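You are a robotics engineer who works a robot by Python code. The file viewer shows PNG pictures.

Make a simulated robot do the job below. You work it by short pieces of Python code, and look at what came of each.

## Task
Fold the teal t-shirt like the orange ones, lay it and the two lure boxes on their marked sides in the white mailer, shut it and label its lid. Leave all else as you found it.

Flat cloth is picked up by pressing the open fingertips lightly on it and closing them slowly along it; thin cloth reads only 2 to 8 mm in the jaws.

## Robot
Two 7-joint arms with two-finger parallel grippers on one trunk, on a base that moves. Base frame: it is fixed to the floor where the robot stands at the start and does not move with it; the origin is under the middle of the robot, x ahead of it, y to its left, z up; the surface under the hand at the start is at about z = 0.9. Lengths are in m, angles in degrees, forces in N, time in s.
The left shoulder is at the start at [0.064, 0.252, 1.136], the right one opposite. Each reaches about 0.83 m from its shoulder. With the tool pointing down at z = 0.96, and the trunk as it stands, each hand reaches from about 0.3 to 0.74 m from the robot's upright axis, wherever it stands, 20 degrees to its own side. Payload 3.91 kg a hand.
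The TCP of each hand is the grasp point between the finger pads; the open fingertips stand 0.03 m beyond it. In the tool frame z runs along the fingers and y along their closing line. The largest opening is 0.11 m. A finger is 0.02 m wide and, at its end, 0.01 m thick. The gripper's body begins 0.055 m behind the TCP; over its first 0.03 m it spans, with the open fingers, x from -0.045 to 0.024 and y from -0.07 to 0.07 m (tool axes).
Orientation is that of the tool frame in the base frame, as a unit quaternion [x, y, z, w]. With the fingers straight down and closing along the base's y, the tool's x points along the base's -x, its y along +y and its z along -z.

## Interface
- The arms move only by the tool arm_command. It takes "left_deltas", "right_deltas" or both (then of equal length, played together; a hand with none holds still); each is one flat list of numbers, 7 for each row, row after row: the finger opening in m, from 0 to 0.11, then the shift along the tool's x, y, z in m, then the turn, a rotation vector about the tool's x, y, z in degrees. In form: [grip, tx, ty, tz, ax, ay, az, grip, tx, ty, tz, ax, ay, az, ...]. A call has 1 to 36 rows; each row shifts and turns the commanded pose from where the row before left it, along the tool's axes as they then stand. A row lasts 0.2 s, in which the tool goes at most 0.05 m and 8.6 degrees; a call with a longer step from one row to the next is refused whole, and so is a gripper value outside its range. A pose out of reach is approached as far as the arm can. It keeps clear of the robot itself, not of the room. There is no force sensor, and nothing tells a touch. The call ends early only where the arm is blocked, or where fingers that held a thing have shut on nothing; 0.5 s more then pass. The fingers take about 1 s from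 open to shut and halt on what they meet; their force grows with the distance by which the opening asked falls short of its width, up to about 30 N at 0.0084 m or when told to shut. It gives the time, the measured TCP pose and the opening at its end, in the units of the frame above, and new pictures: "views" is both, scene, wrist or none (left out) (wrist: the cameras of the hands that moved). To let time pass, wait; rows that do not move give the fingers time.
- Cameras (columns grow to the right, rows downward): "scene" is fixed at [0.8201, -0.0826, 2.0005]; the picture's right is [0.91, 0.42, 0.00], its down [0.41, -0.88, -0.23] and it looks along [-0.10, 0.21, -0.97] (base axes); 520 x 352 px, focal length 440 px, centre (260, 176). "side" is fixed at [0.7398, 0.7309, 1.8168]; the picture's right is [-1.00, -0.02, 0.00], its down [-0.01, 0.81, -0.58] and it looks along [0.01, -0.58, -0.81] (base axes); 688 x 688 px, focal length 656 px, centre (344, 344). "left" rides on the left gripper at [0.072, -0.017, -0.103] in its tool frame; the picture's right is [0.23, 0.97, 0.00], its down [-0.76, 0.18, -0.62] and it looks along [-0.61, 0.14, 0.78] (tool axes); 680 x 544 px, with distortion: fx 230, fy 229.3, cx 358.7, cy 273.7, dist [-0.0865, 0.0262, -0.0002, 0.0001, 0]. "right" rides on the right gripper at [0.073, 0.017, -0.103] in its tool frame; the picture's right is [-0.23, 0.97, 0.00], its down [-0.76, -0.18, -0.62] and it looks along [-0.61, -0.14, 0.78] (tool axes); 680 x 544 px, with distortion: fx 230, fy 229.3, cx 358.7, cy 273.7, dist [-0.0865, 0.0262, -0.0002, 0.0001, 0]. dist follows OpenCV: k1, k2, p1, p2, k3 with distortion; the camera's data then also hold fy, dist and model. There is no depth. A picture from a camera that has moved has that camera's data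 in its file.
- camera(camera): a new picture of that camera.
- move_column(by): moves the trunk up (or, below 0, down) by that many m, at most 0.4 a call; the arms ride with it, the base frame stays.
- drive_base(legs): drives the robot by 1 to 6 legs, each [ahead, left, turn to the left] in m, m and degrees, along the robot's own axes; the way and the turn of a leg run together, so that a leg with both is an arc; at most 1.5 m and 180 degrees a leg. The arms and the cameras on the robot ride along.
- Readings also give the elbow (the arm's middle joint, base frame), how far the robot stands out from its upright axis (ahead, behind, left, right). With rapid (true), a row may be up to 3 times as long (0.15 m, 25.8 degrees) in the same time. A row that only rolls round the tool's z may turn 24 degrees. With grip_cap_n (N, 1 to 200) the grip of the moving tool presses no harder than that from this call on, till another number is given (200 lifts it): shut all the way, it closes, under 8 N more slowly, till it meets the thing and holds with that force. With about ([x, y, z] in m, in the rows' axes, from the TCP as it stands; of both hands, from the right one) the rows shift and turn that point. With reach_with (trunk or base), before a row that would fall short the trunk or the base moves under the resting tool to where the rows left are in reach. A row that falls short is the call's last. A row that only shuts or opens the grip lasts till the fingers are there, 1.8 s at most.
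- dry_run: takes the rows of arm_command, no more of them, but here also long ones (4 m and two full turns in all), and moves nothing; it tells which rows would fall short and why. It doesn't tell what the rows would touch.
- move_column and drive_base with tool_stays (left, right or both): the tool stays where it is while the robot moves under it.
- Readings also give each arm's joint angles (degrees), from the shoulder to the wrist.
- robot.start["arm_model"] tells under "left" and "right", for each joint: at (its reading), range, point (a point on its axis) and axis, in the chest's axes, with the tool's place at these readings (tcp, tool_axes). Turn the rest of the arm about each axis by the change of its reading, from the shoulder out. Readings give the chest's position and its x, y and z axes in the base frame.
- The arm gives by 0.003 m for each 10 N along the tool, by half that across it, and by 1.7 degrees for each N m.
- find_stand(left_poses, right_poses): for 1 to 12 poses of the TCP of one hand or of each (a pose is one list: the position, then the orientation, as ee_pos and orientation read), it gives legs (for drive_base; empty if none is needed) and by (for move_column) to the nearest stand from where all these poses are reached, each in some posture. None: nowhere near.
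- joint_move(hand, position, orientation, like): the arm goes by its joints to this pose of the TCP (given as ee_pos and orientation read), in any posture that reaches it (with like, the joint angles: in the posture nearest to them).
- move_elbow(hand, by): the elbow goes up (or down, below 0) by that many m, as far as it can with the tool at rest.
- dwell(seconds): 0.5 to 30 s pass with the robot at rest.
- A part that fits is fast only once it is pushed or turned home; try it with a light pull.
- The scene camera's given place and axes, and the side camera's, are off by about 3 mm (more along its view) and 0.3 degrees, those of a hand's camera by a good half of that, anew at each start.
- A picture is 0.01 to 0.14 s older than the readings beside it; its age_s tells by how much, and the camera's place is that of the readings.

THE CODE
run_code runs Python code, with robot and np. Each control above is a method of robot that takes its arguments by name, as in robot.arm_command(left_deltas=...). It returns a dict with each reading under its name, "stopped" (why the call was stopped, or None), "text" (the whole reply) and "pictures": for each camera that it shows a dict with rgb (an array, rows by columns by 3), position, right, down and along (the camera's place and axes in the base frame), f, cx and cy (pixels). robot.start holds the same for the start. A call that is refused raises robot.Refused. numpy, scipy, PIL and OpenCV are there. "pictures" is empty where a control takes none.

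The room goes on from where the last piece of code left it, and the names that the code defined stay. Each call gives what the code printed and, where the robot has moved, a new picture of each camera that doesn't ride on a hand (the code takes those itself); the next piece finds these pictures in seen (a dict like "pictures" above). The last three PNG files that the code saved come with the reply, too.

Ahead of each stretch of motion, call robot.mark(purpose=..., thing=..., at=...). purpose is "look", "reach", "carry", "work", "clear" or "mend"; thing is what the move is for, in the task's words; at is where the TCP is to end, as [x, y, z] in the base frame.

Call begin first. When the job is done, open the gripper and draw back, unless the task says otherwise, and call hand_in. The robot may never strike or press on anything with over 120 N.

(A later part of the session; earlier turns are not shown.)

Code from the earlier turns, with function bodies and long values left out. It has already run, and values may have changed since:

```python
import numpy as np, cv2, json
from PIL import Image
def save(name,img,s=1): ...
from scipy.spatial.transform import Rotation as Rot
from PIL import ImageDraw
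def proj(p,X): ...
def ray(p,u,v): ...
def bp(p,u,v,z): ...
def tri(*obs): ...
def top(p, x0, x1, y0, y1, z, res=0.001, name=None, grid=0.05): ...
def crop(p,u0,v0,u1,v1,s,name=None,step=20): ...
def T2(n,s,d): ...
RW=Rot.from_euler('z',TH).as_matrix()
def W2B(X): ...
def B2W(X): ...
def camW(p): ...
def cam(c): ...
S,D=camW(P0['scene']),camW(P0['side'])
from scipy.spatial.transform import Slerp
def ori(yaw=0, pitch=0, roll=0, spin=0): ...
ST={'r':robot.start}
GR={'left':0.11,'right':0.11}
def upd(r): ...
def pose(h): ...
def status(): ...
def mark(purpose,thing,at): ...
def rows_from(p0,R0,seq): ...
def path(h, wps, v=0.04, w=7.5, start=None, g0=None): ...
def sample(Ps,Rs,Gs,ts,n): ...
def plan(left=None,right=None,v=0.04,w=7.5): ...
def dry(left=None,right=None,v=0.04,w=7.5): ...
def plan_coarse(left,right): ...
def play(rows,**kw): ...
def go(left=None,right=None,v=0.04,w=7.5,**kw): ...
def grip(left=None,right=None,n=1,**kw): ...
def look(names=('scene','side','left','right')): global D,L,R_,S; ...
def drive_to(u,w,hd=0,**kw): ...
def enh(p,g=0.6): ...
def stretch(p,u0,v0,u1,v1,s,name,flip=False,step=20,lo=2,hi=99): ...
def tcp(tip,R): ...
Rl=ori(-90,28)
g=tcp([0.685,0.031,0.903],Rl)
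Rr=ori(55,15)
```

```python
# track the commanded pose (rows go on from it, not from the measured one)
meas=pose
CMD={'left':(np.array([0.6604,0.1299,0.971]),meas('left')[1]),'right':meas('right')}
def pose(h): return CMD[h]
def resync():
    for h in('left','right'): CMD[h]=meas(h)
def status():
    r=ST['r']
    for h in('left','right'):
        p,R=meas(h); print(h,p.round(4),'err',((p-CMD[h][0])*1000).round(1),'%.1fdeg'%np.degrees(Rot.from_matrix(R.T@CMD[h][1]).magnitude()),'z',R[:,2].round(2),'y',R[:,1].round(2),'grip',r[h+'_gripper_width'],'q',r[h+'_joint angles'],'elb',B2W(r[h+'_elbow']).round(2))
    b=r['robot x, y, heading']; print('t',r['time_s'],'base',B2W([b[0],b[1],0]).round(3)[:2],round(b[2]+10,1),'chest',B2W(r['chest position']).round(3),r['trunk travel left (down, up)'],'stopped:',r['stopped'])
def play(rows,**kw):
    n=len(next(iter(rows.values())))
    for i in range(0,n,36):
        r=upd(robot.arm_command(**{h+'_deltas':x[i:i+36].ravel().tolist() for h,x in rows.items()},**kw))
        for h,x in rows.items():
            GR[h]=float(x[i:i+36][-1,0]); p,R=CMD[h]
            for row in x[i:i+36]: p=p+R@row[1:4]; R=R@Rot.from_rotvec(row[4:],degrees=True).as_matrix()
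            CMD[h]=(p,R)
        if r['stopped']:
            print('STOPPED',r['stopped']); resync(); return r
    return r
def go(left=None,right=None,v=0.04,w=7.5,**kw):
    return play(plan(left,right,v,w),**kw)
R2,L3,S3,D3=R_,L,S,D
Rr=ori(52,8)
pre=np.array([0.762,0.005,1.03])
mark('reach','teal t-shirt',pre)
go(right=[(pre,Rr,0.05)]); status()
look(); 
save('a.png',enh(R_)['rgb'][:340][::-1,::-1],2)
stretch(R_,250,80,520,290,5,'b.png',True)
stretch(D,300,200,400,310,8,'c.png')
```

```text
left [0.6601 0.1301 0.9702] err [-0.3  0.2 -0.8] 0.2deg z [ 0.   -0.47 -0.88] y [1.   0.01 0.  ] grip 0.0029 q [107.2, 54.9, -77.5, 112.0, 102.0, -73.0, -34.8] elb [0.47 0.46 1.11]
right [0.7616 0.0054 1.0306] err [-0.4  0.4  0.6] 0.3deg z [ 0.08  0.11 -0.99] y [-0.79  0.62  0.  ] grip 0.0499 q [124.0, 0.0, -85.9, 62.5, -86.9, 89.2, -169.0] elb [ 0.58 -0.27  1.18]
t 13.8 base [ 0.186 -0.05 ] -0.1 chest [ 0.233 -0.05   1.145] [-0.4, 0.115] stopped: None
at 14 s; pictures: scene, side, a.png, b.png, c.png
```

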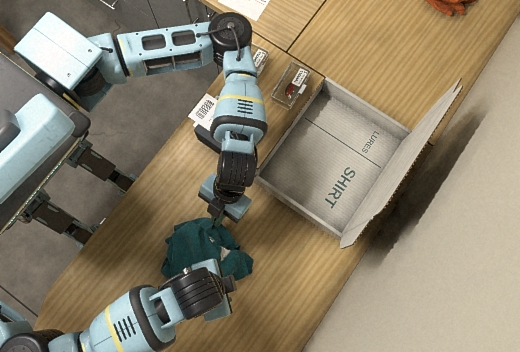

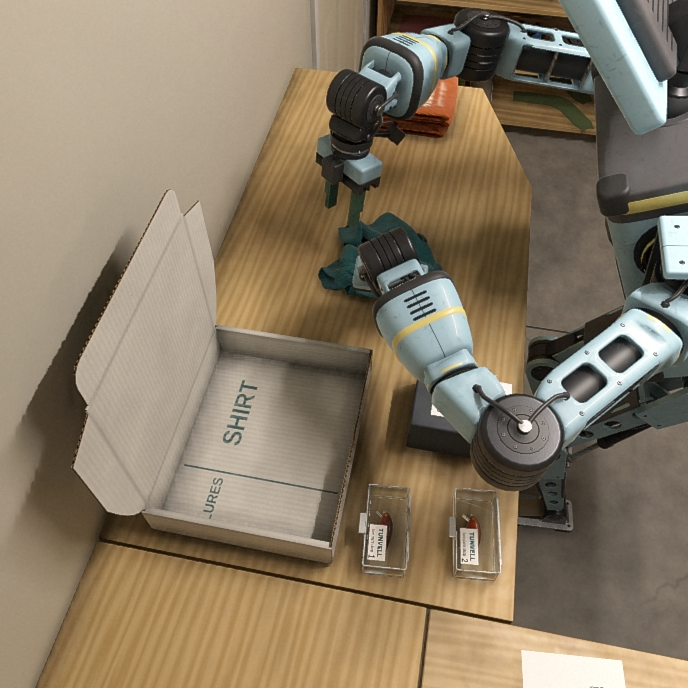

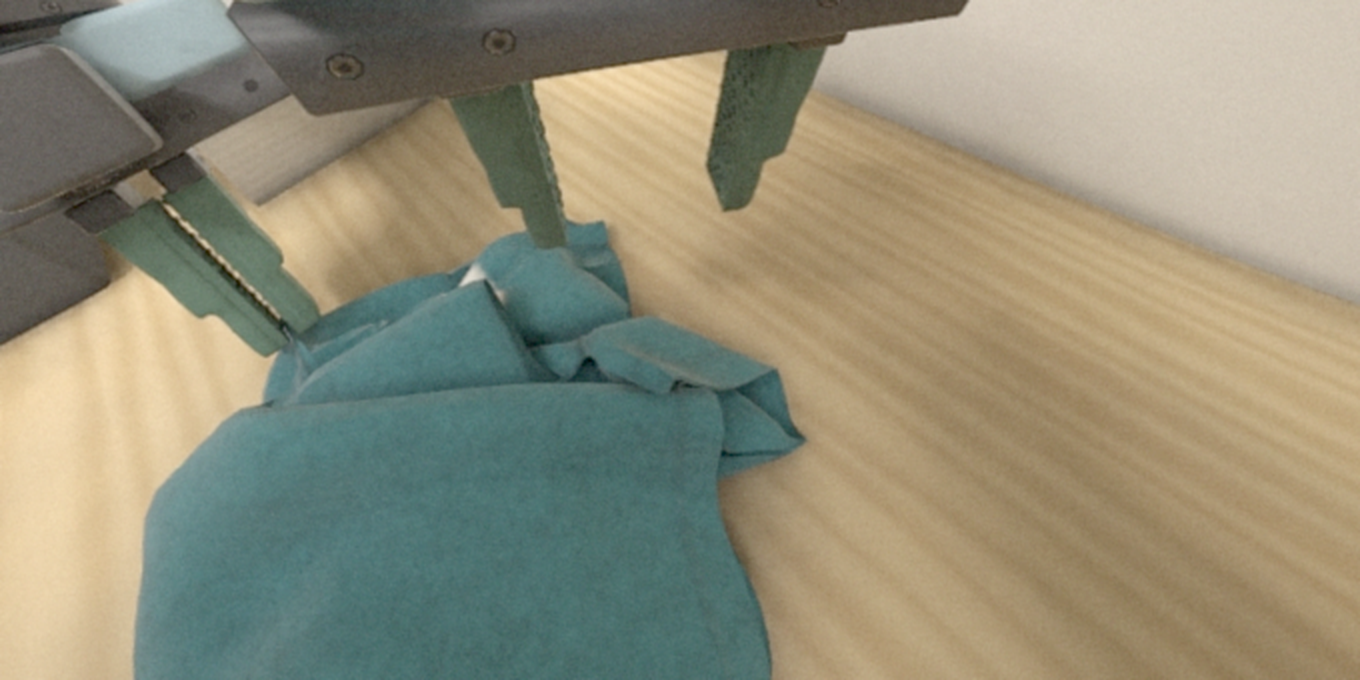

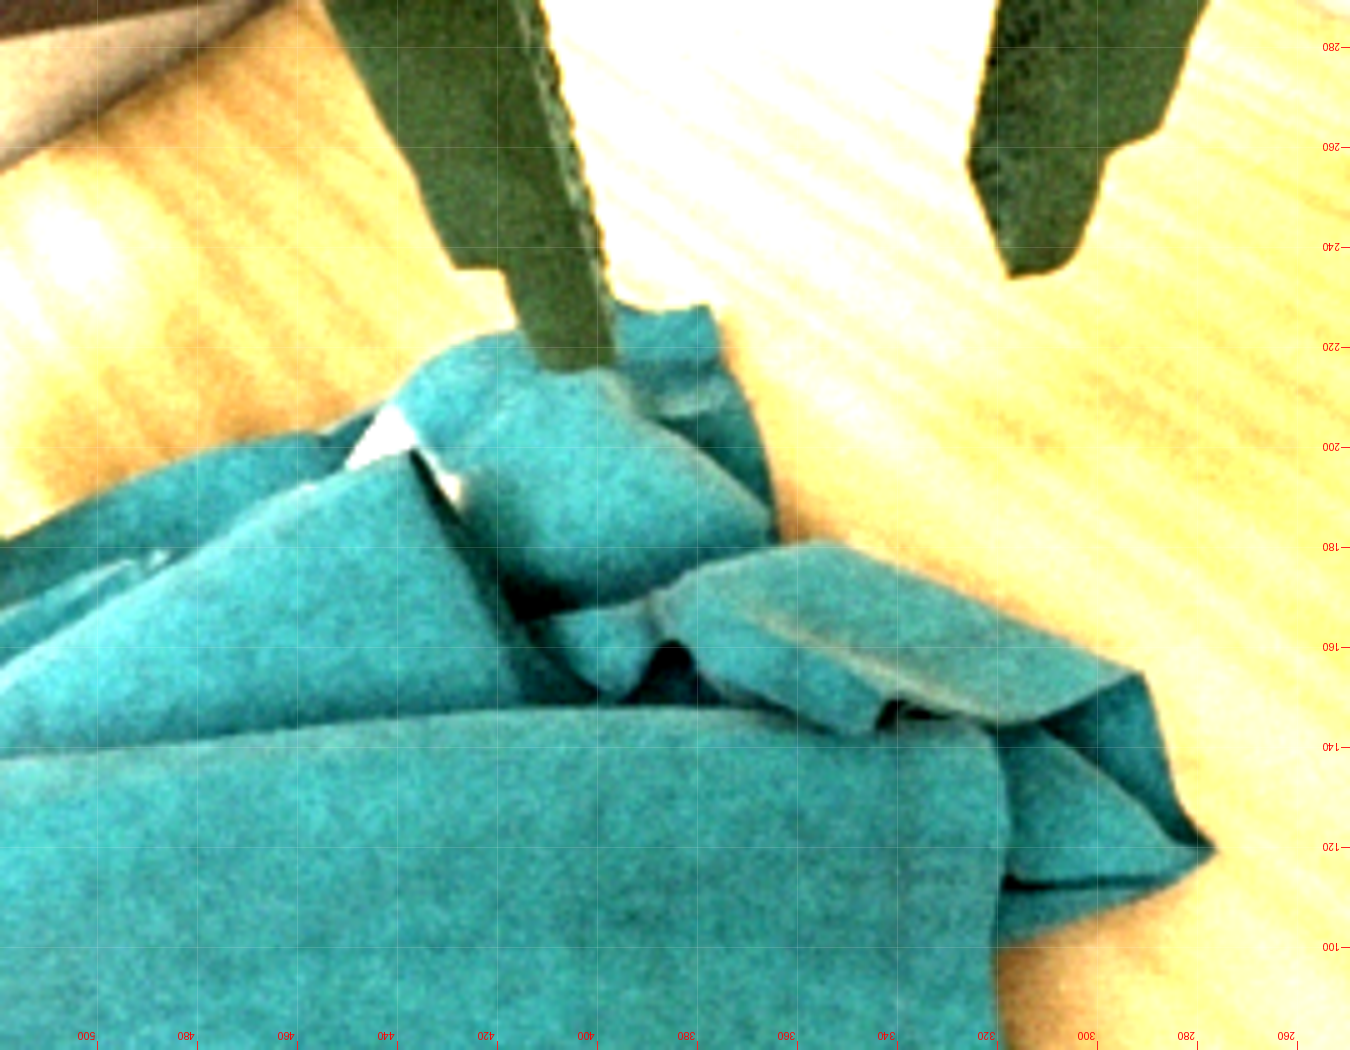

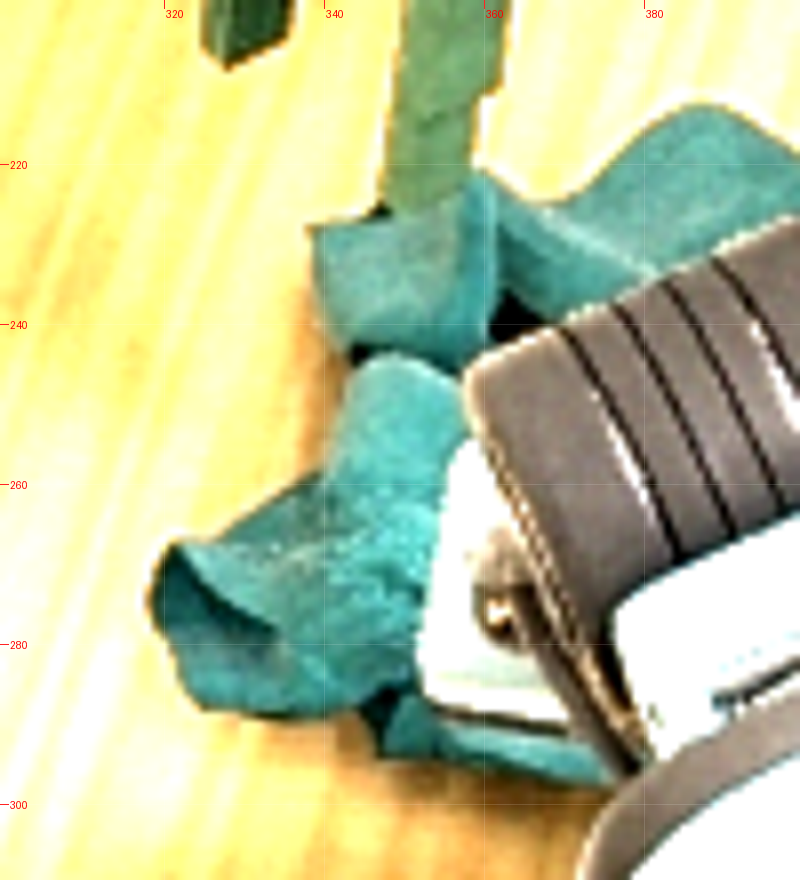

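```python
R3=R_
print('hump corner',tri((R3,365,185),(D,347,243.5)))
print('neck',tri((R3,378,228),(D,321,267)))
print('sleeve corner',tri((R3,291,155),(D,338,227.5),(R2,369,184)))
print('sleeve corner low',tri((R3,277,119),(R2,366,160)))
print('top layer corner',tri((R3,437,199),(R2,477,227)))
print('sleeve peak',tri((R3,344,143),(R2,423,191),(D,359,221)))
print('hem corner',tri((R3,321,142),(R2,405,185)))
top(enh(R3),0.65,0.85,-0.1,0.12,0.94,0.00025,'b.png',0.025)
```

```text
hump corner (array([0.7564, 0.0092, 0.9395]), [1.5, 0.6])
neck (array([0.7937, 0.0582, 0.9191]), [3.1, 1.8])
sleeve corner (array([ 0.7839, -0.0519,  0.9142]), [3.2, 1.8, 0.9])
sleeve corner low (array([ 0.7653, -0.0729,  0.9097]), [0.8, 0.7])
top layer corner (array([0.7212, 0.0498, 0.9667]), [0.4, 0.3])
sleeve peak (array([ 0.7379, -0.0291,  0.9608]), [5.8, 2.1, 2.6])
hem corner (array([ 0.7485, -0.0381,  0.9431]), [0.3, 0.2])
at 14 s; pictures: b.png
```

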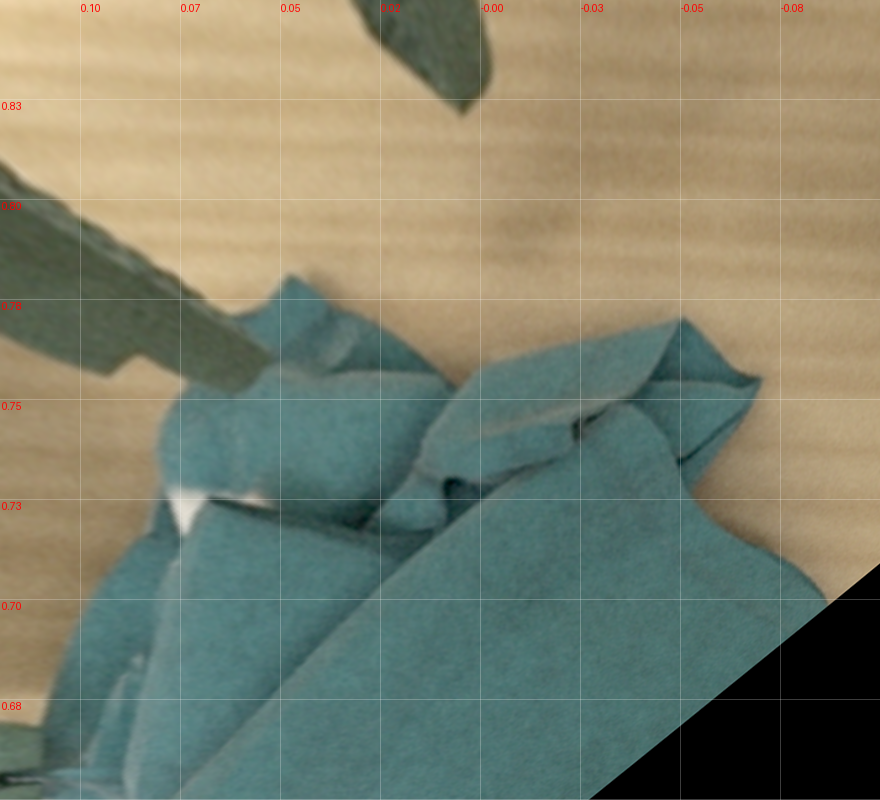

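```python
g=tcp([0.760,0.017,0.911],Rr)
mark('reach','teal t-shirt',g)
go(right=[(g+[0.002,-0.003,0.04],Rr,0.048),(g,Rr,0.048,0.02)]); status()
look(['right']); save('a.png',enh(R_)['rgb'][:340][::-1,::-1],2)
grip(right=0,n=6); status()
look(['right']); save('b.png',enh(R_)['rgb'][:340][::-1,::-1],2)
```

```text
left [0.6601 0.1299 0.9703] err [-0.3 -0.  -0.7] 0.2deg z [ 0.   -0.47 -0.88] y [1.   0.01 0.  ] grip 0.0029 q [107.2, 54.9, -77.5, 112.0, 102.0, -73.0, -34.8] elb [0.47 0.46 1.11]
right [0.7571 0.0137 0.9411] err [-0.3 -0.   0.4] 0.2deg z [ 0.08  0.11 -0.99] y [-0.79  0.62  0.  ] grip 0.0469 q [116.2, -0.1, -90.3, 64.8, -92.1, 81.7, -167.0] elb [ 0.58 -0.27  1.13]
t 15.0 base [ 0.186 -0.05 ] -0.1 chest [ 0.233 -0.05   1.145] [-0.4, 0.115] stopped: None
left [0.6601 0.1299 0.9702] err [-0.3 -0.  -0.8] 0.2deg z [ 0.   -0.47 -0.88] y [1.   0.01 0.  ] grip 0.0029 q [107.2, 54.9, -77.5, 112.0, 102.0, -73.0, -34.8] elb [0.47 0.46 1.11]
right [0.7567 0.0139 0.9419] err [-0.7  0.2  1.2] 0.3deg z [ 0.08  0.11 -0.99] y [-0.79  0.62  0.  ] grip 0.0026 q [116.2, -0.1, -90.2, 64.8, -92.0, 81.7, -166.9] elb [ 0.58 -0.27  1.13]
t 22.3 base [ 0.186 -0.05 ] -0.1 chest [ 0.233 -0.05   1.145] [-0.4, 0.115] stopped: None
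at 22 s; pictures: scene, side, a.png, b.png
```

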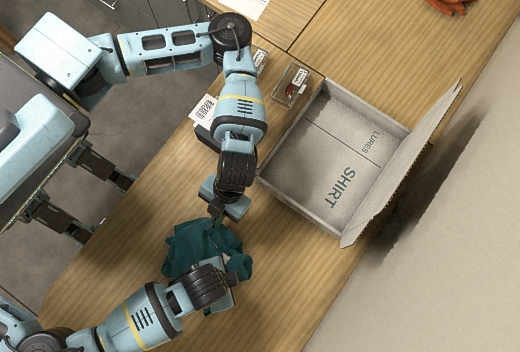

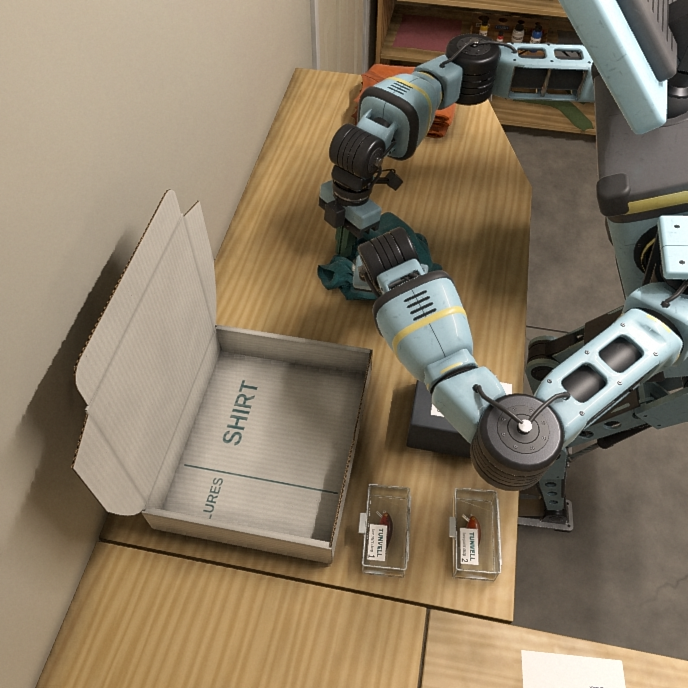

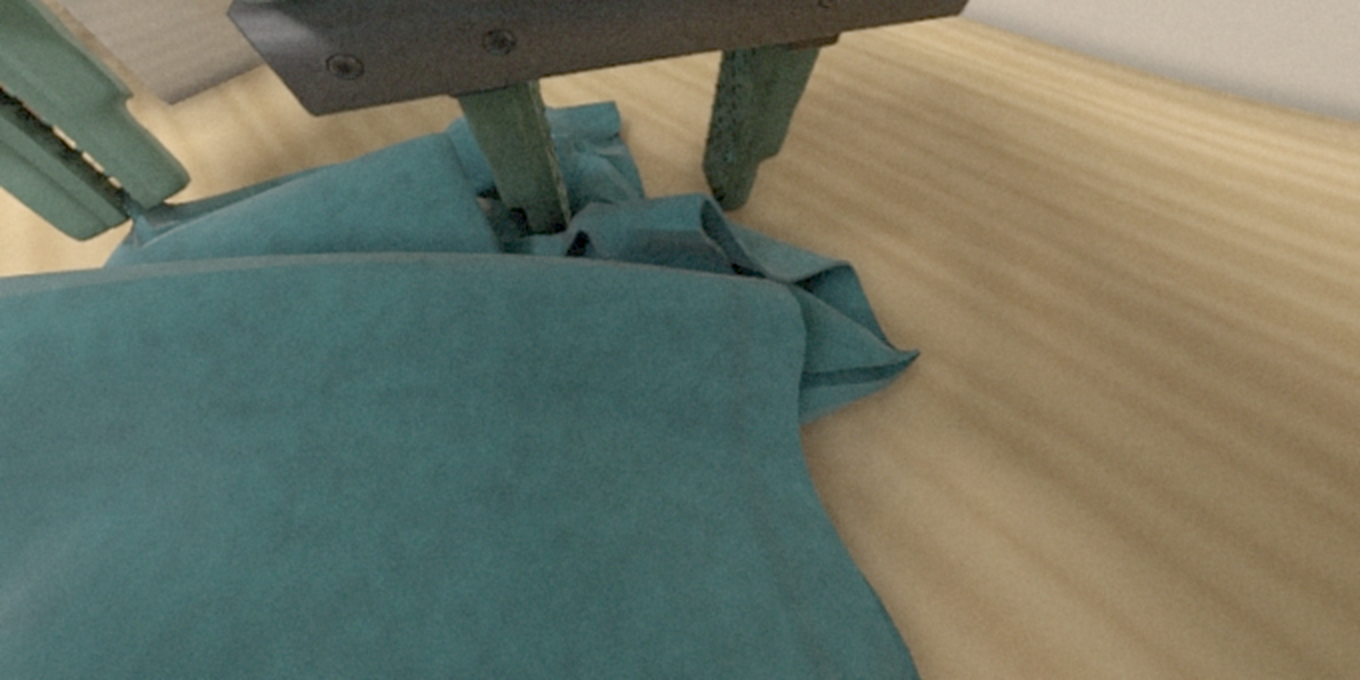

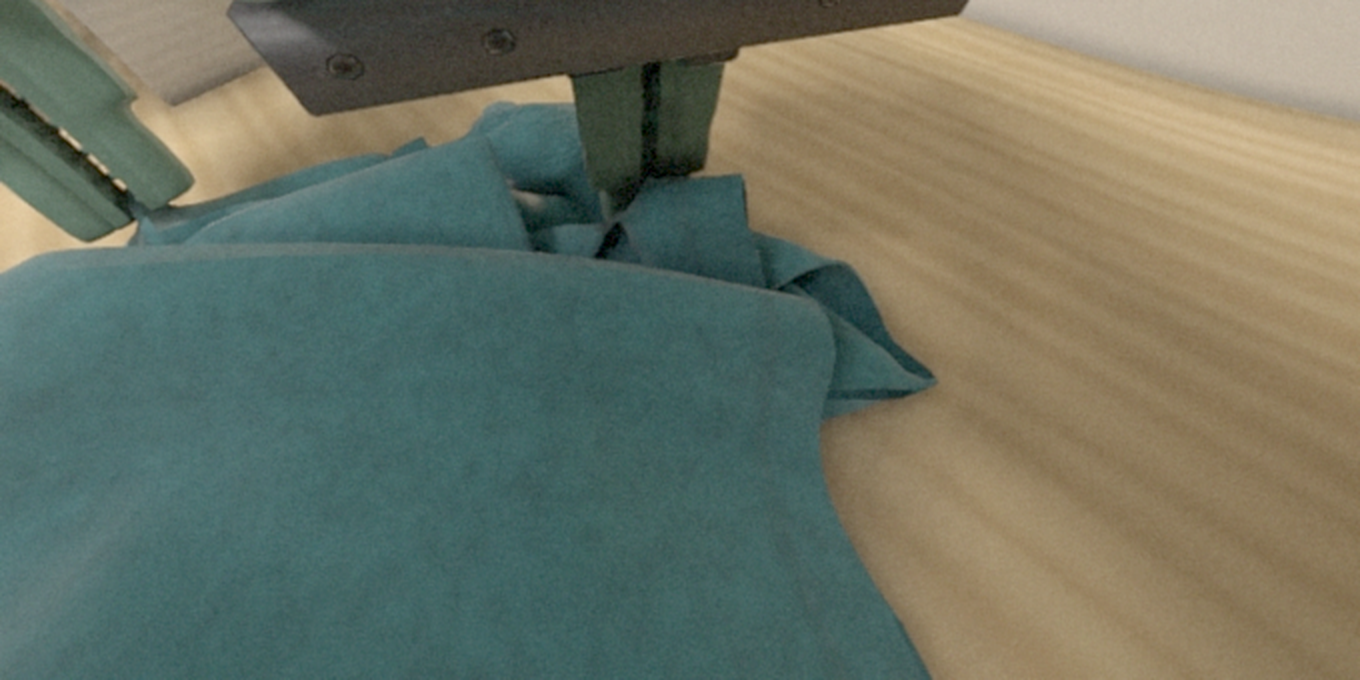

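```python
from scipy.optimize import least_squares
AM=robot.start['arm_model']
def chest(r=None):
    r=r or ST['r']; return B2W(r['chest position']), RW.T@np.array(r['chest axes']).T
def fk(h,q,ch=None,pts=False):
    m=AM[h]; R=np.eye(3); t=np.zeros(3); P_=[]
    for i in range(7):
        a=np.array(m['axis'][i]); a=a/np.linalg.norm(a); p=np.array(m['point'][i]); P_.append(R@p+t)
        Ri=Rot.from_rotvec(a*np.radians(q[i]-m['at'][i])).as_matrix()
        t=t+R@(p-Ri@p); R=R@Ri
    c,C=ch or chest()
    pos=c+C@(R@np.array(m['tcp'])+t); Q=C@R@np.array(m['tool_axes']).T
    if pts: return pos,Q,np.array([c+C@p for p in P_])
    return pos,Q
def ik(h,p,R,q0=None,ch=None,reg=2e-5):
    q0=np.array(ST['r'][h+'_joint angles'] if q0 is None else q0,float); rg=np.array(AM[h]['range'])
    def f(q):
        a,Q=fk(h,q,ch); return np.r_[a-p,0.2*Rot.from_matrix(R.T@Q).as_rotvec(),reg*(q-q0)*np.array([2,2,2,1,1,1,.5])]
    s=least_squares(f,np.clip(q0,rg[:,0]+.5,rg[:,1]-.5),bounds=(rg[:,0],rg[:,1]),diff_step=1e-4,x_scale=50)
    return s.x,np.linalg.norm(s.fun[:3]),np.degrees(np.linalg.norm(s.fun[3:6])/0.2)
def ikpath(h,wps,q0=None,ch=None,start=None,n=4,show=True):
    q=np.array(ST['r'][h+'_joint angles'] if q0 is None else q0,float); p,R=start or pose(h)
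    for wp in wps:
        p1=np.array(wp[0],float); R1=wp[1] if wp[1] is not None else R
        sl=Slerp([0,1],Rot.from_matrix([R,R1])); worst=(0,0)
        for s in np.linspace(0,1,n+1)[1:]:
            q,e,ea=ik(h,p+s*(p1-p),sl(s).as_matrix(),q,ch); worst=(max(worst[0],e),max(worst[1],ea))
        if show: print(h,p1.round(3),q.round(0),'err %.3f %.1f'%worst,'elb',fk(h,q,ch,True)[2][3].round(2))
        p,R=p1,R1
    return q
def zy(z,y):
    z=np.array(z,float); z/=np.linalg.norm(z); y=np.array(y,float); y-=z*(y@z); y/=np.linalg.norm(y); return np.stack([np.cross(y,z),y,z],1)
for h in('left','right'): print(fk(h,ST['r'][h+'_joint angles'])[0],meas(h)[0])
Lw=[([0.72,0.11,1.1],ori(-20,30,0,-100)),([0.80,0.07,1.36],ori(-15,75,0,-165)),([0.88,0.07,1.33],ori(-15,75,0,-165)),([0.7,0.07,1.13],ori(-15,65,0,-165)),([0.48,0.07,0.93],ori(-25,55,0,-155))]
Rw=[([0.76,-0.06,1.1],ori(20,30,0,25)),([0.80,-0.18,1.36],ori(15,75,0,45)),([0.88,-0.18,1.33],ori(15,75,0,45)),([0.7,-0.18,1.13],ori(15,60,0,45)),([0.48,-0.18,0.93],ori(25,45,0,35))]
ikpath('left',Lw); ikpath('right',Rw)
```

```text
[0.66014754 0.12961872 0.97089246] [0.66007217 0.12989371 0.9702    ]
[0.75673209 0.01382519 0.94191389] [0.75668067 0.01390751 0.9419    ]
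left [0.72 0.11 1.1 ] [121.  44. -72. 113.  78. -88. -52.] err 0.000 0.0 elb [0.51 0.41 1.17]
left [0.8  0.07 1.36] [ 136.   33.  -66.   97.   53.  -73. -114.] err 0.000 0.0 elb [0.53 0.36 1.24]
left [0.88 0.07 1.33] [ 132.   28.  -69.   83.   50.  -62. -120.] err 0.000 0.0 elb [0.55 0.33 1.23]
left [0.7  0.07 1.13] [120.  45. -77. 134.  39. -81. -90.] err 0.000 0.0 elb [0.51 0.42 1.16]
left [0.48 0.07 0.93] [ 125.  -16. -147.  144.   24. -115.    4.] err 0.085 15.9 elb [0.57 0.09 1.16]
right [ 0.76 -0.06  1.1 ] [ 128.   18.  -83.   92. -103.   83. -150.] err 0.000 0.0 elb [ 0.57 -0.38  1.2 ]
right [ 0.8  -0.18  1.36] [ 141.   36.  -73.   97. -124.   68. -172.] err 0.000 0.0 elb [ 0.51 -0.47  1.26]
right [ 0.88 -0.18  1.33] [ 146.   31.  -91.   83. -120.   50. -172.] err 0.000 0.0 elb [ 0.51 -0.45  1.28]
right [ 0.7  -0.18  1.13] [ 141.   47.  -98.  132. -131.   70. -143.] err 0.000 0.0 elb [ 0.48 -0.52  1.23]
right [ 0.48 -0.18  0.93] [ 145.   16. -129.  144. -130.   64.  -99.] err 0.081 16.6 elb [ 0.55 -0.37  1.28]
at 22 s; pictures: none, as the robot has not moved
```

```python
Lw=[([0.72,0.10,1.1],ori(-20,30,0,-100)),([0.78,0.06,1.38],ori(-15,65,0,-160))]
Rw=[([0.76,-0.06,1.1],ori(20,25,0,25)),([0.78,-0.15,1.38],ori(15,65,0,35))]
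dry(Lw,Rw,v=0.035)
```

```text
16 rows: every row is in reach
at 22 s; pictures: scene, side
```

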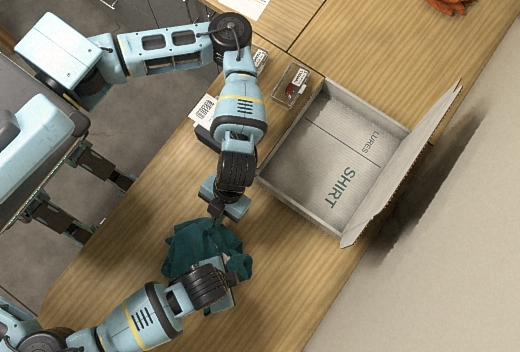

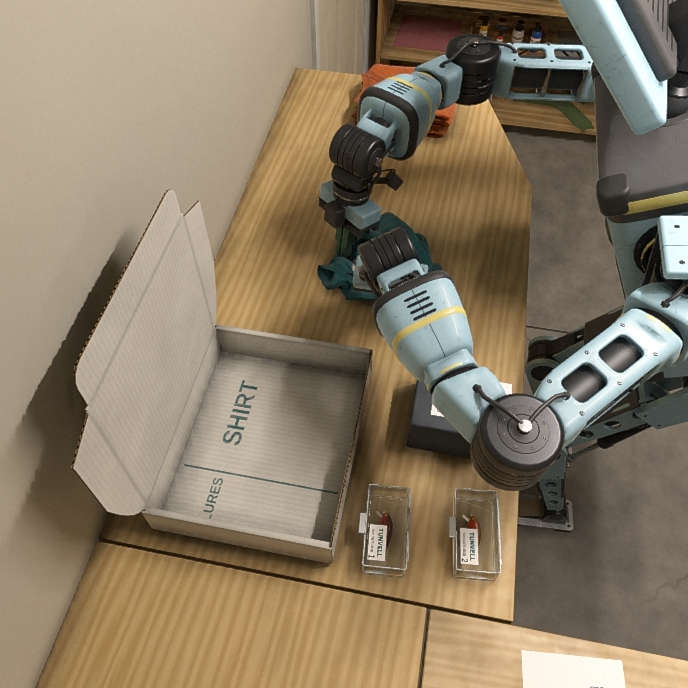

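```python
mark('work','teal t-shirt',[0.78,-0.045,1.38])
go(Lw,Rw,v=0.03,w=6); status()
look()
save('a.png',enh(L)['rgb'][::-1,::-1],1.6);save('b.png',enh(R_)['rgb'][::-1,::-1],1.6)
crop(enh(D),200,0,480,300,4,'c.png')
```

```text
left [0.7793 0.0575 1.3797] err [-0.7 -2.5 -0.3] 0.5deg z [ 0.88 -0.23 -0.42] y [-0.1  -0.95  0.3 ] grip 0.0026 q [148.4, 30.2, -74.9, 90.1, 69.3, -76.5, -110.9] elb [0.51 0.34 1.3 ]
right [ 0.78   -0.151   1.3804] err [-0.  -1.   0.4] 0.3deg z [ 0.88  0.23 -0.42] y [-0.44  0.73 -0.52] grip 0.0022 q [148.7, 28.8, -75.4, 89.1, -110.6, 76.0, -165.0] elb [ 0.51 -0.44  1.3 ]
t 26.9 base [ 0.186 -0.05 ] -0.1 chest [ 0.233 -0.05   1.145] [-0.4, 0.115] stopped: None
at 28 s; pictures: scene, side, a.png, b.png, c.png
```

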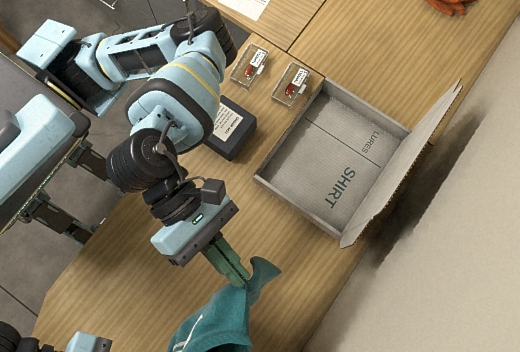

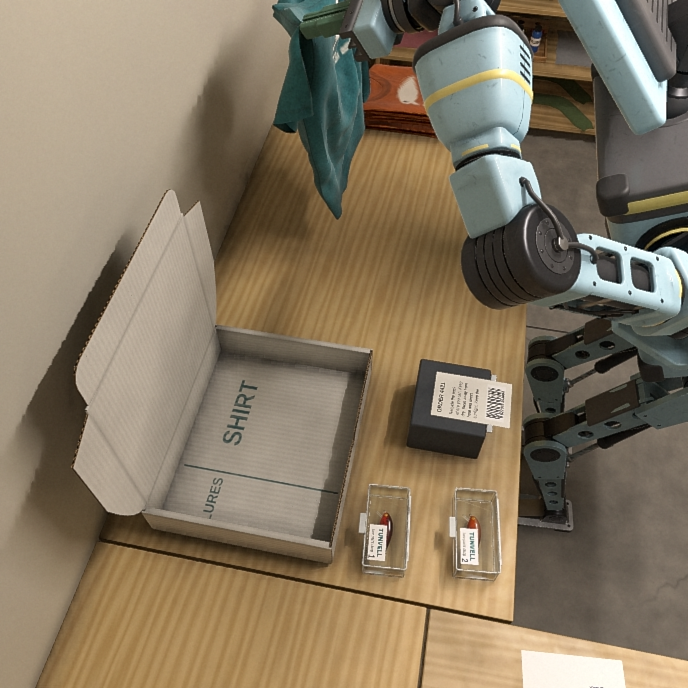

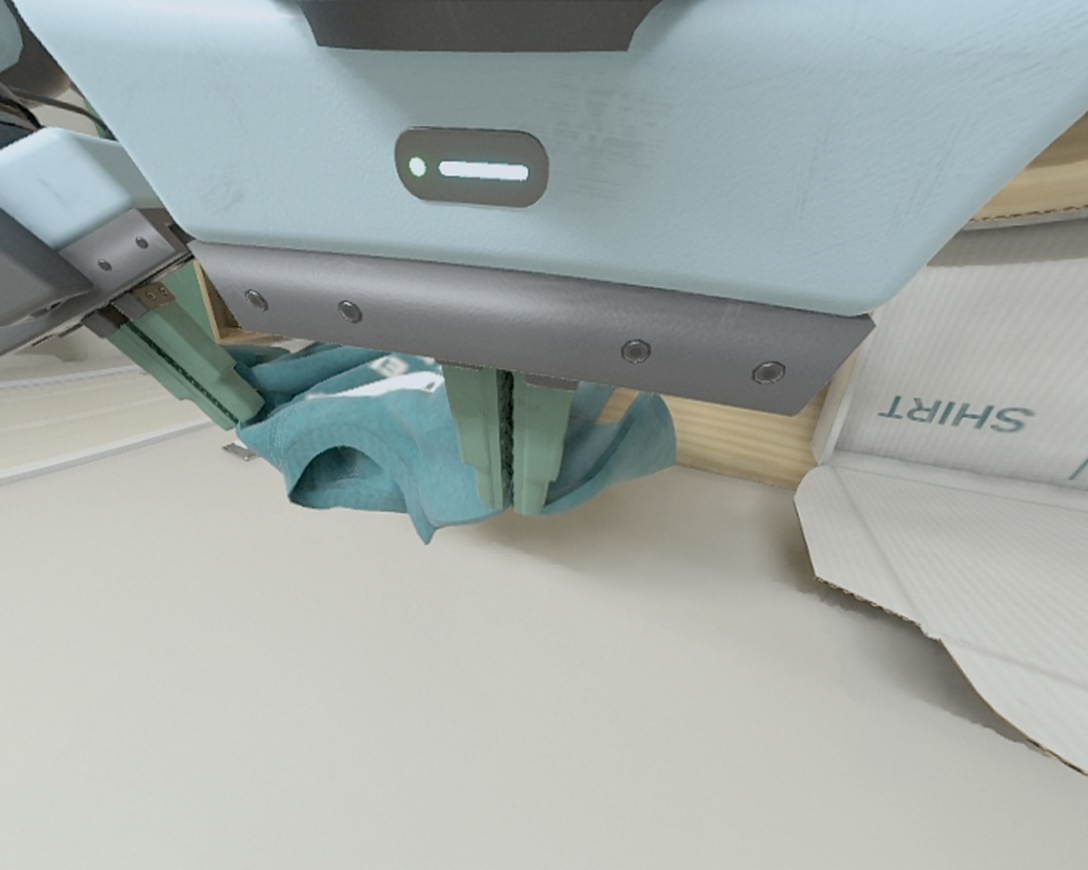

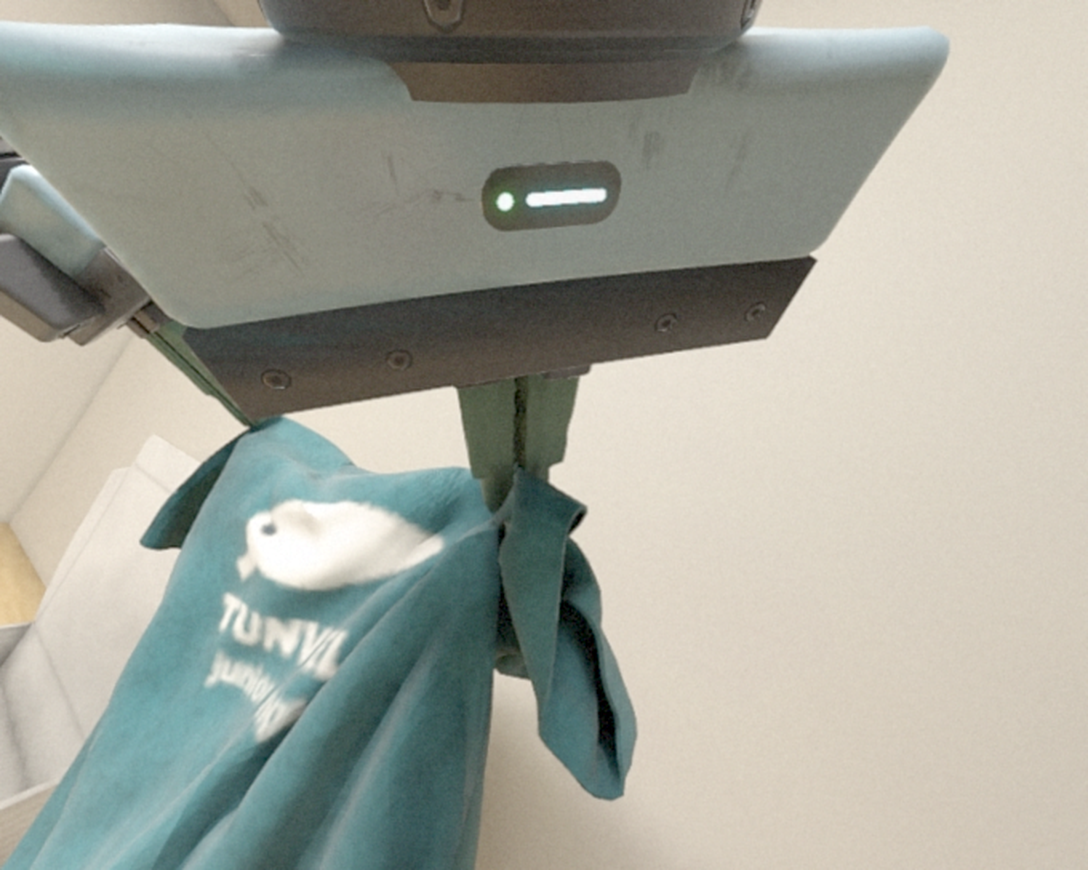

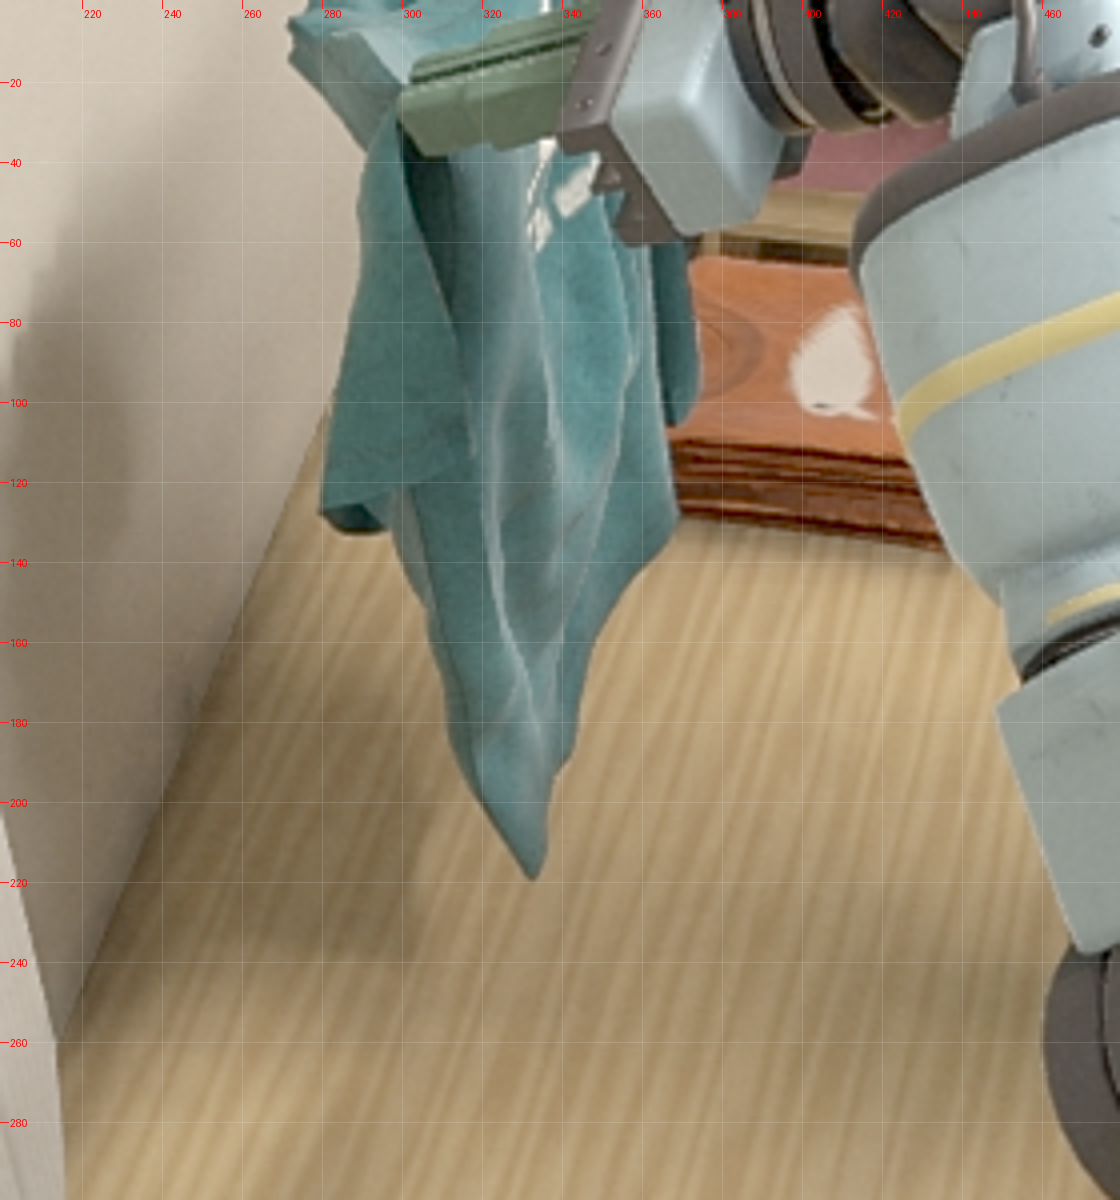

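```python
def plane_view(p,o,a,b,A,B,res,name=None):
    # o top-left, a: rightwards dir, b: downward dir
    AA,BB=np.meshgrid(np.arange(0,A,res),np.arange(0,B,res))
    X=np.array(o)+AA[...,None]*np.array(a)+BB[...,None]*np.array(b)
    X=X.reshape(-1,3); uv=proj(p,X); dd=(X-p['position']); bad=(dd@p['along'])<0.4*np.linalg.norm(dd,axis=1); uv[bad]=-10
    uv=uv.reshape(*AA.shape,2).astype(np.float32)
    I=Image.fromarray(cv2.remap(p['rgb'],uv[...,0],uv[...,1],cv2.INTER_CUBIC)); Dr=ImageDraw.Draw(I,'RGBA')
    for s in np.arange(0,A,0.05): Dr.line([(s/res,0),(s/res,I.height)],fill=(255,255,255,60)); Dr.text((s/res+1,1),'%.2f'%((np.array(o)+s*np.array(a))@np.abs(a)),fill=(255,0,0,255))
    for s in np.arange(0,B,0.05): Dr.line([(0,s/res),(I.width,s/res)],fill=(255,255,255,60)); Dr.text((1,s/res+1),'%.2f'%((np.array(o)+s*np.array(b))@np.abs(b)),fill=(255,0,0,255))
    if name: I.save(name)
    return I
plane_view(enh(R_),[0.795,0.2,1.45],[0,-1,0],[0,0,-1],0.5,0.5,0.0006,'a.png')
d=ray(D,332,219)
for w in(0.04,0.07,0.1): print(D['position']+d*(w-D['position'][1])/d[1])
def tipwp(tip,R,*a): return (tcp(tip,R),R,*a)
Lw=[tipwp([0.92,0.065,1.34],ori(-15,65,0,-160)),tipwp([0.89,0.065,1.25],ori(-15,62,0,-160)),tipwp([0.70,0.065,1.04],ori(-30,45,0,-140)),tipwp([0.58,0.065,0.95],ori(-45,32,0,-120)),tipwp([0.495,0.065,0.915],ori(-60,25,0,-100))]
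Rw=[tipwp([0.92,-0.145,1.34],ori(15,65,0,35)),tipwp([0.89,-0.145,1.25],ori(15,62,0,30)),tipwp([0.70,-0.145,1.04],ori(30,45,0,20)),tipwp([0.58,-0.145,0.95],ori(45,32,0,10)),tipwp([0.50,-0.145,0.915],ori(60,25,0,0))]
ikpath('left',Lw); ikpath('right',Rw); dry(Lw,Rw,v=0.035)
```

```text
[0.77818144 0.04       1.02653959]
[0.77162884 0.07       1.05587147]
[0.76507625 0.1        1.08520335]
left [0.894 0.072 1.353] [ 142.   23.  -78.   67.   69.  -64. -125.] err 0.000 0.0 elb [0.54 0.3  1.28]
left [0.864 0.072 1.264] [ 137.   31.  -81.   86.   63.  -64. -113.] err 0.000 0.0 elb [0.53 0.35 1.24]
left [0.682 0.076 1.061] [126.  51. -88. 130.  64. -65. -83.] err 0.000 0.0 elb [0.48 0.44 1.17]
left [0.569 0.076 0.975] [122.  54. -95. 144.  67. -66. -70.] err 0.002 0.6 elb [0.47 0.45 1.15]
left [0.489 0.076 0.942] [ 137.   48. -116.  144.   82.  -53.  -64.] err 0.027 7.3 elb [0.49 0.43 1.21]
right [ 0.894 -0.152  1.353] [ 160.   19. -111.   67.  -90.   46. -172.] err 0.002 1.3 elb [ 0.49 -0.38  1.35]
right [ 0.864 -0.152  1.264] [ 159.   25. -114.   85. -101.   45. -153.] err 0.000 0.0 elb [ 0.49 -0.42  1.33]
right [ 0.682 -0.156  1.061] [ 156.   40. -122.  129. -115.   45. -127.] err 0.000 0.0 elb [ 0.47 -0.5   1.29]
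right [ 0.569 -0.156  0.975] [ 151.   41. -126.  144. -116.   45. -123.] err 0.000 0.0 elb [ 0.48 -0.5   1.27]
right [ 0.494 -0.156  0.942] [ 156.   32. -134.  144. -102.   34. -131.] err 0.021 5.5 elb [ 0.49 -0.46  1.3 ]
23 rows: left hand would fall short: row 21, 22, 23 (row 21: joint 4 at its end (1 is at the shoulder); short by 0.032 m and 4.0 degrees; the last pose is in reach with the trunk moved by 0.1 m; with reach_with the robot looks for a place from which the rows are in reach)
right hand would fall short: row 3, 20, 21, 22, 23 (row 3: joint 7 at its end (1 is at the shoulder); short by 0.023 m and 0.0 degrees; the last pose is in reach with the trunk moved by 0.1 m; with reach_with the robot looks for a place from which the rows are in reach)
at 29 s; pictures: scene, side, a.png
```

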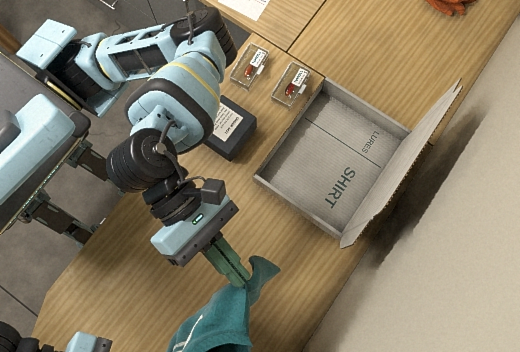

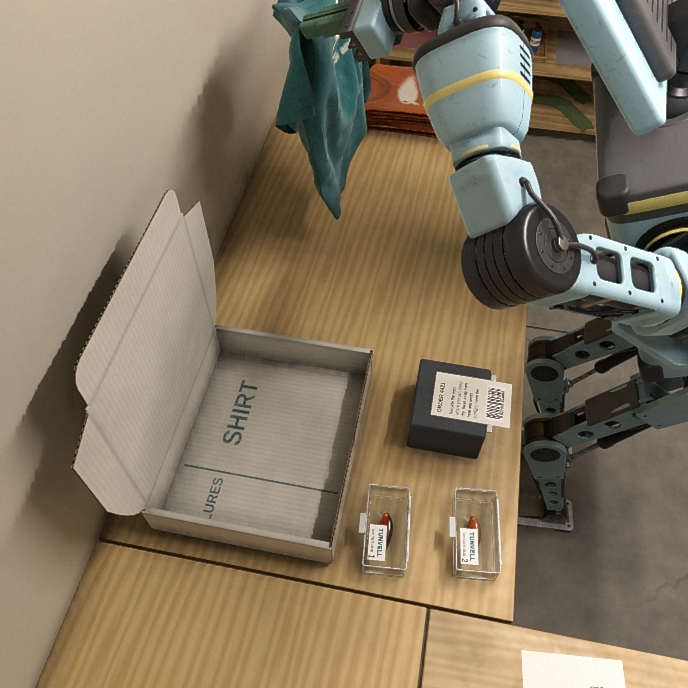

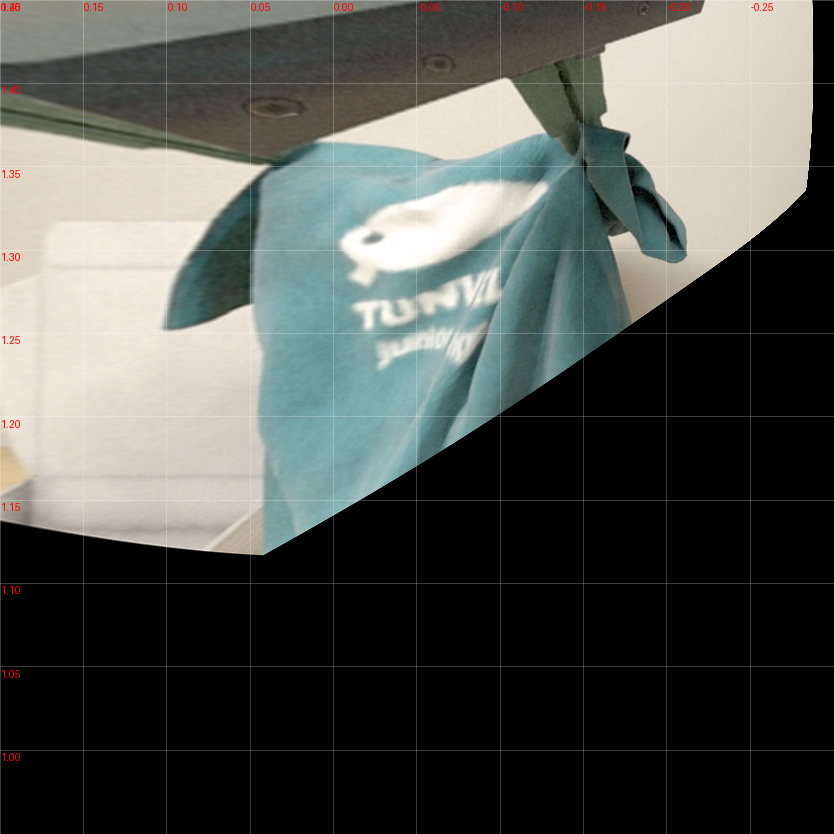

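```python
Lw=[tipwp([0.93,0.062,1.31],ori(-15,65,0,-160)),tipwp([0.90,0.062,1.23],ori(-15,62,0,-160)),tipwp([0.72,0.062,1.04],ori(-30,45,0,-140)),tipwp([0.60,0.062,0.95],ori(-55,30,0,-110)),tipwp([0.515,0.062,0.918],ori(-85,18,0,-75))]
Rw=[tipwp([0.93,-0.142,1.26],ori(15,62,0,15)),tipwp([0.905,-0.142,1.18],ori(15,60,0,20)),tipwp([0.75,-0.142,1.01],ori(30,45,0,20)),tipwp([0.645,-0.142,0.94],ori(45,35,0,10)),tipwp([0.565,-0.142,0.918],ori(55,30,0,5))]
ikpath('left',Lw); ikpath('right',Rw); dry(Lw,Rw,v=0.035)
```

```text
left [0.904 0.069 1.323] [ 140.   24.  -79.   69.   67.  -61. -123.] err 0.000 0.0 elb [0.54 0.31 1.26]
left [0.874 0.069 1.244] [ 135.   31.  -82.   86.   61.  -62. -112.] err 0.000 0.0 elb [0.54 0.35 1.23]
left [0.702 0.073 1.061] [126.  49. -89. 126.  64. -64. -85.] err 0.000 0.0 elb [0.49 0.43 1.17]
left [0.591 0.074 0.976] [120.  54. -93. 137.  76. -62. -78.] err 0.000 0.0 elb [0.47 0.45 1.15]
left [0.514 0.071 0.947] [119.  50. -94. 142.  87. -69. -68.] err 0.000 0.0 elb [0.49 0.44 1.14]
right [ 0.904 -0.149  1.274] [ 137.   23.  -82.   72. -115.   61. -153.] err 0.000 0.0 elb [ 0.55 -0.4   1.25]
right [ 0.88  -0.149  1.195] [ 132.   28.  -85.   87. -122.   61. -148.] err 0.000 0.0 elb [ 0.55 -0.44  1.22]
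right [ 0.732 -0.153  1.031] [ 123.   43.  -92.  119. -120.   60. -145.] err 0.000 0.0 elb [ 0.51 -0.51  1.16]
right [ 0.633 -0.154  0.965] [ 119.   49.  -96.  132. -116.   60. -144.] err 0.000 0.0 elb [ 0.49 -0.53  1.14]
right [ 0.556 -0.154  0.944] [ 118.   50.  -97.  143. -115.   63. -142.] err 0.000 0.0 elb [ 0.49 -0.54  1.13]
21 rows: every row is in reach
at 29 s; pictures: scene, side
```

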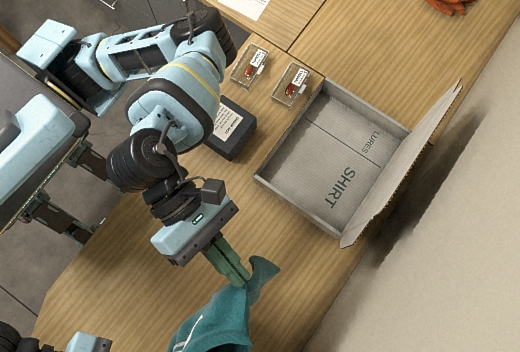

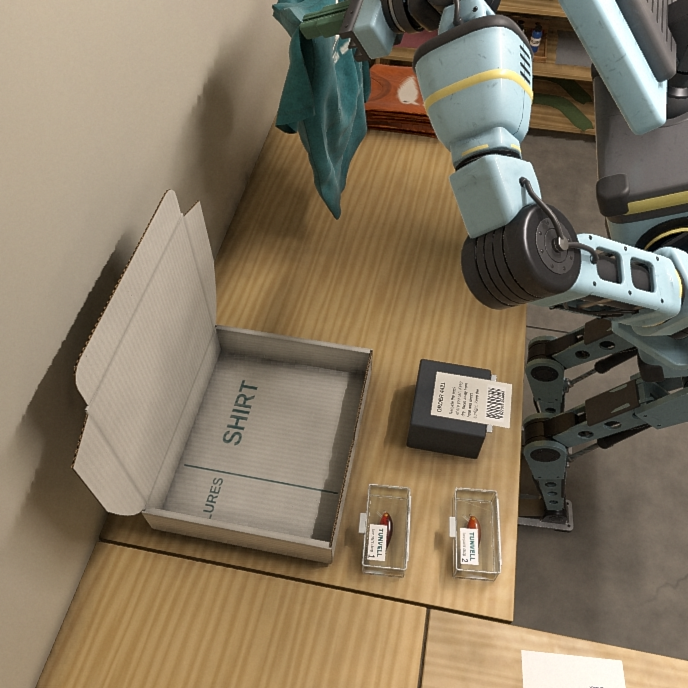

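```python
Lw=[tipwp([0.925,0.058,1.295],ori(-15,65,0,-160)),tipwp([0.89,0.058,1.22],ori(-15,62,0,-160)),tipwp([0.72,0.058,1.04],ori(-30,45,0,-140)),tipwp([0.60,0.058,0.95],ori(-55,30,0,-110)),tipwp([0.515,0.058,0.918],ori(-85,18,0,-75))]
Rw=[tipwp([0.925,-0.139,1.245],ori(15,62,0,15)),tipwp([0.895,-0.139,1.17],ori(15,60,0,20)),tipwp([0.75,-0.139,1.01],ori(30,45,0,20)),tipwp([0.645,-0.139,0.94],ori(45,35,0,10)),tipwp([0.565,-0.139,0.918],ori(55,30,0,5))]
mark('work','teal t-shirt',[0.54,-0.04,0.945])
go(Lw[:1],Rw[:1],v=0.025); status()
look()
plane_view(enh(R_),[0.92,0.2,1.35],[0,-1,0],[0,0,-1],0.5,0.5,0.0006,'a.png')
save('b.png',enh(L)['rgb'][:340],1.6)
crop(enh(D),160,0,440,300,4,'c.png')
```

```text
left [0.8972 0.0634 1.3077] err [-1.5 -1.7  0. ] 0.4deg z [ 0.88 -0.23 -0.42] y [-0.1  -0.95  0.31] grip 0.0026 q [138.3, 24.7, -79.3, 73.3, 63.8, -61.8, -119.4] elb [0.54 0.31 1.26]
right [ 0.8982 -0.1465  1.2589] err [-1.2 -0.6 -0.2] 0.3deg z [ 0.85  0.23 -0.47] y [-0.37  0.9  -0.23] grip 0.0022 q [133.5, 23.7, -78.7, 76.1, -119.4, 62.5, -151.4] elb [ 0.55 -0.41  1.23]
t 31.3 base [ 0.186 -0.05 ] -0.1 chest [ 0.233 -0.05   1.145] [-0.4, 0.115] stopped: None
at 32 s; pictures: scene, side, a.png, b.png, c.png
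```

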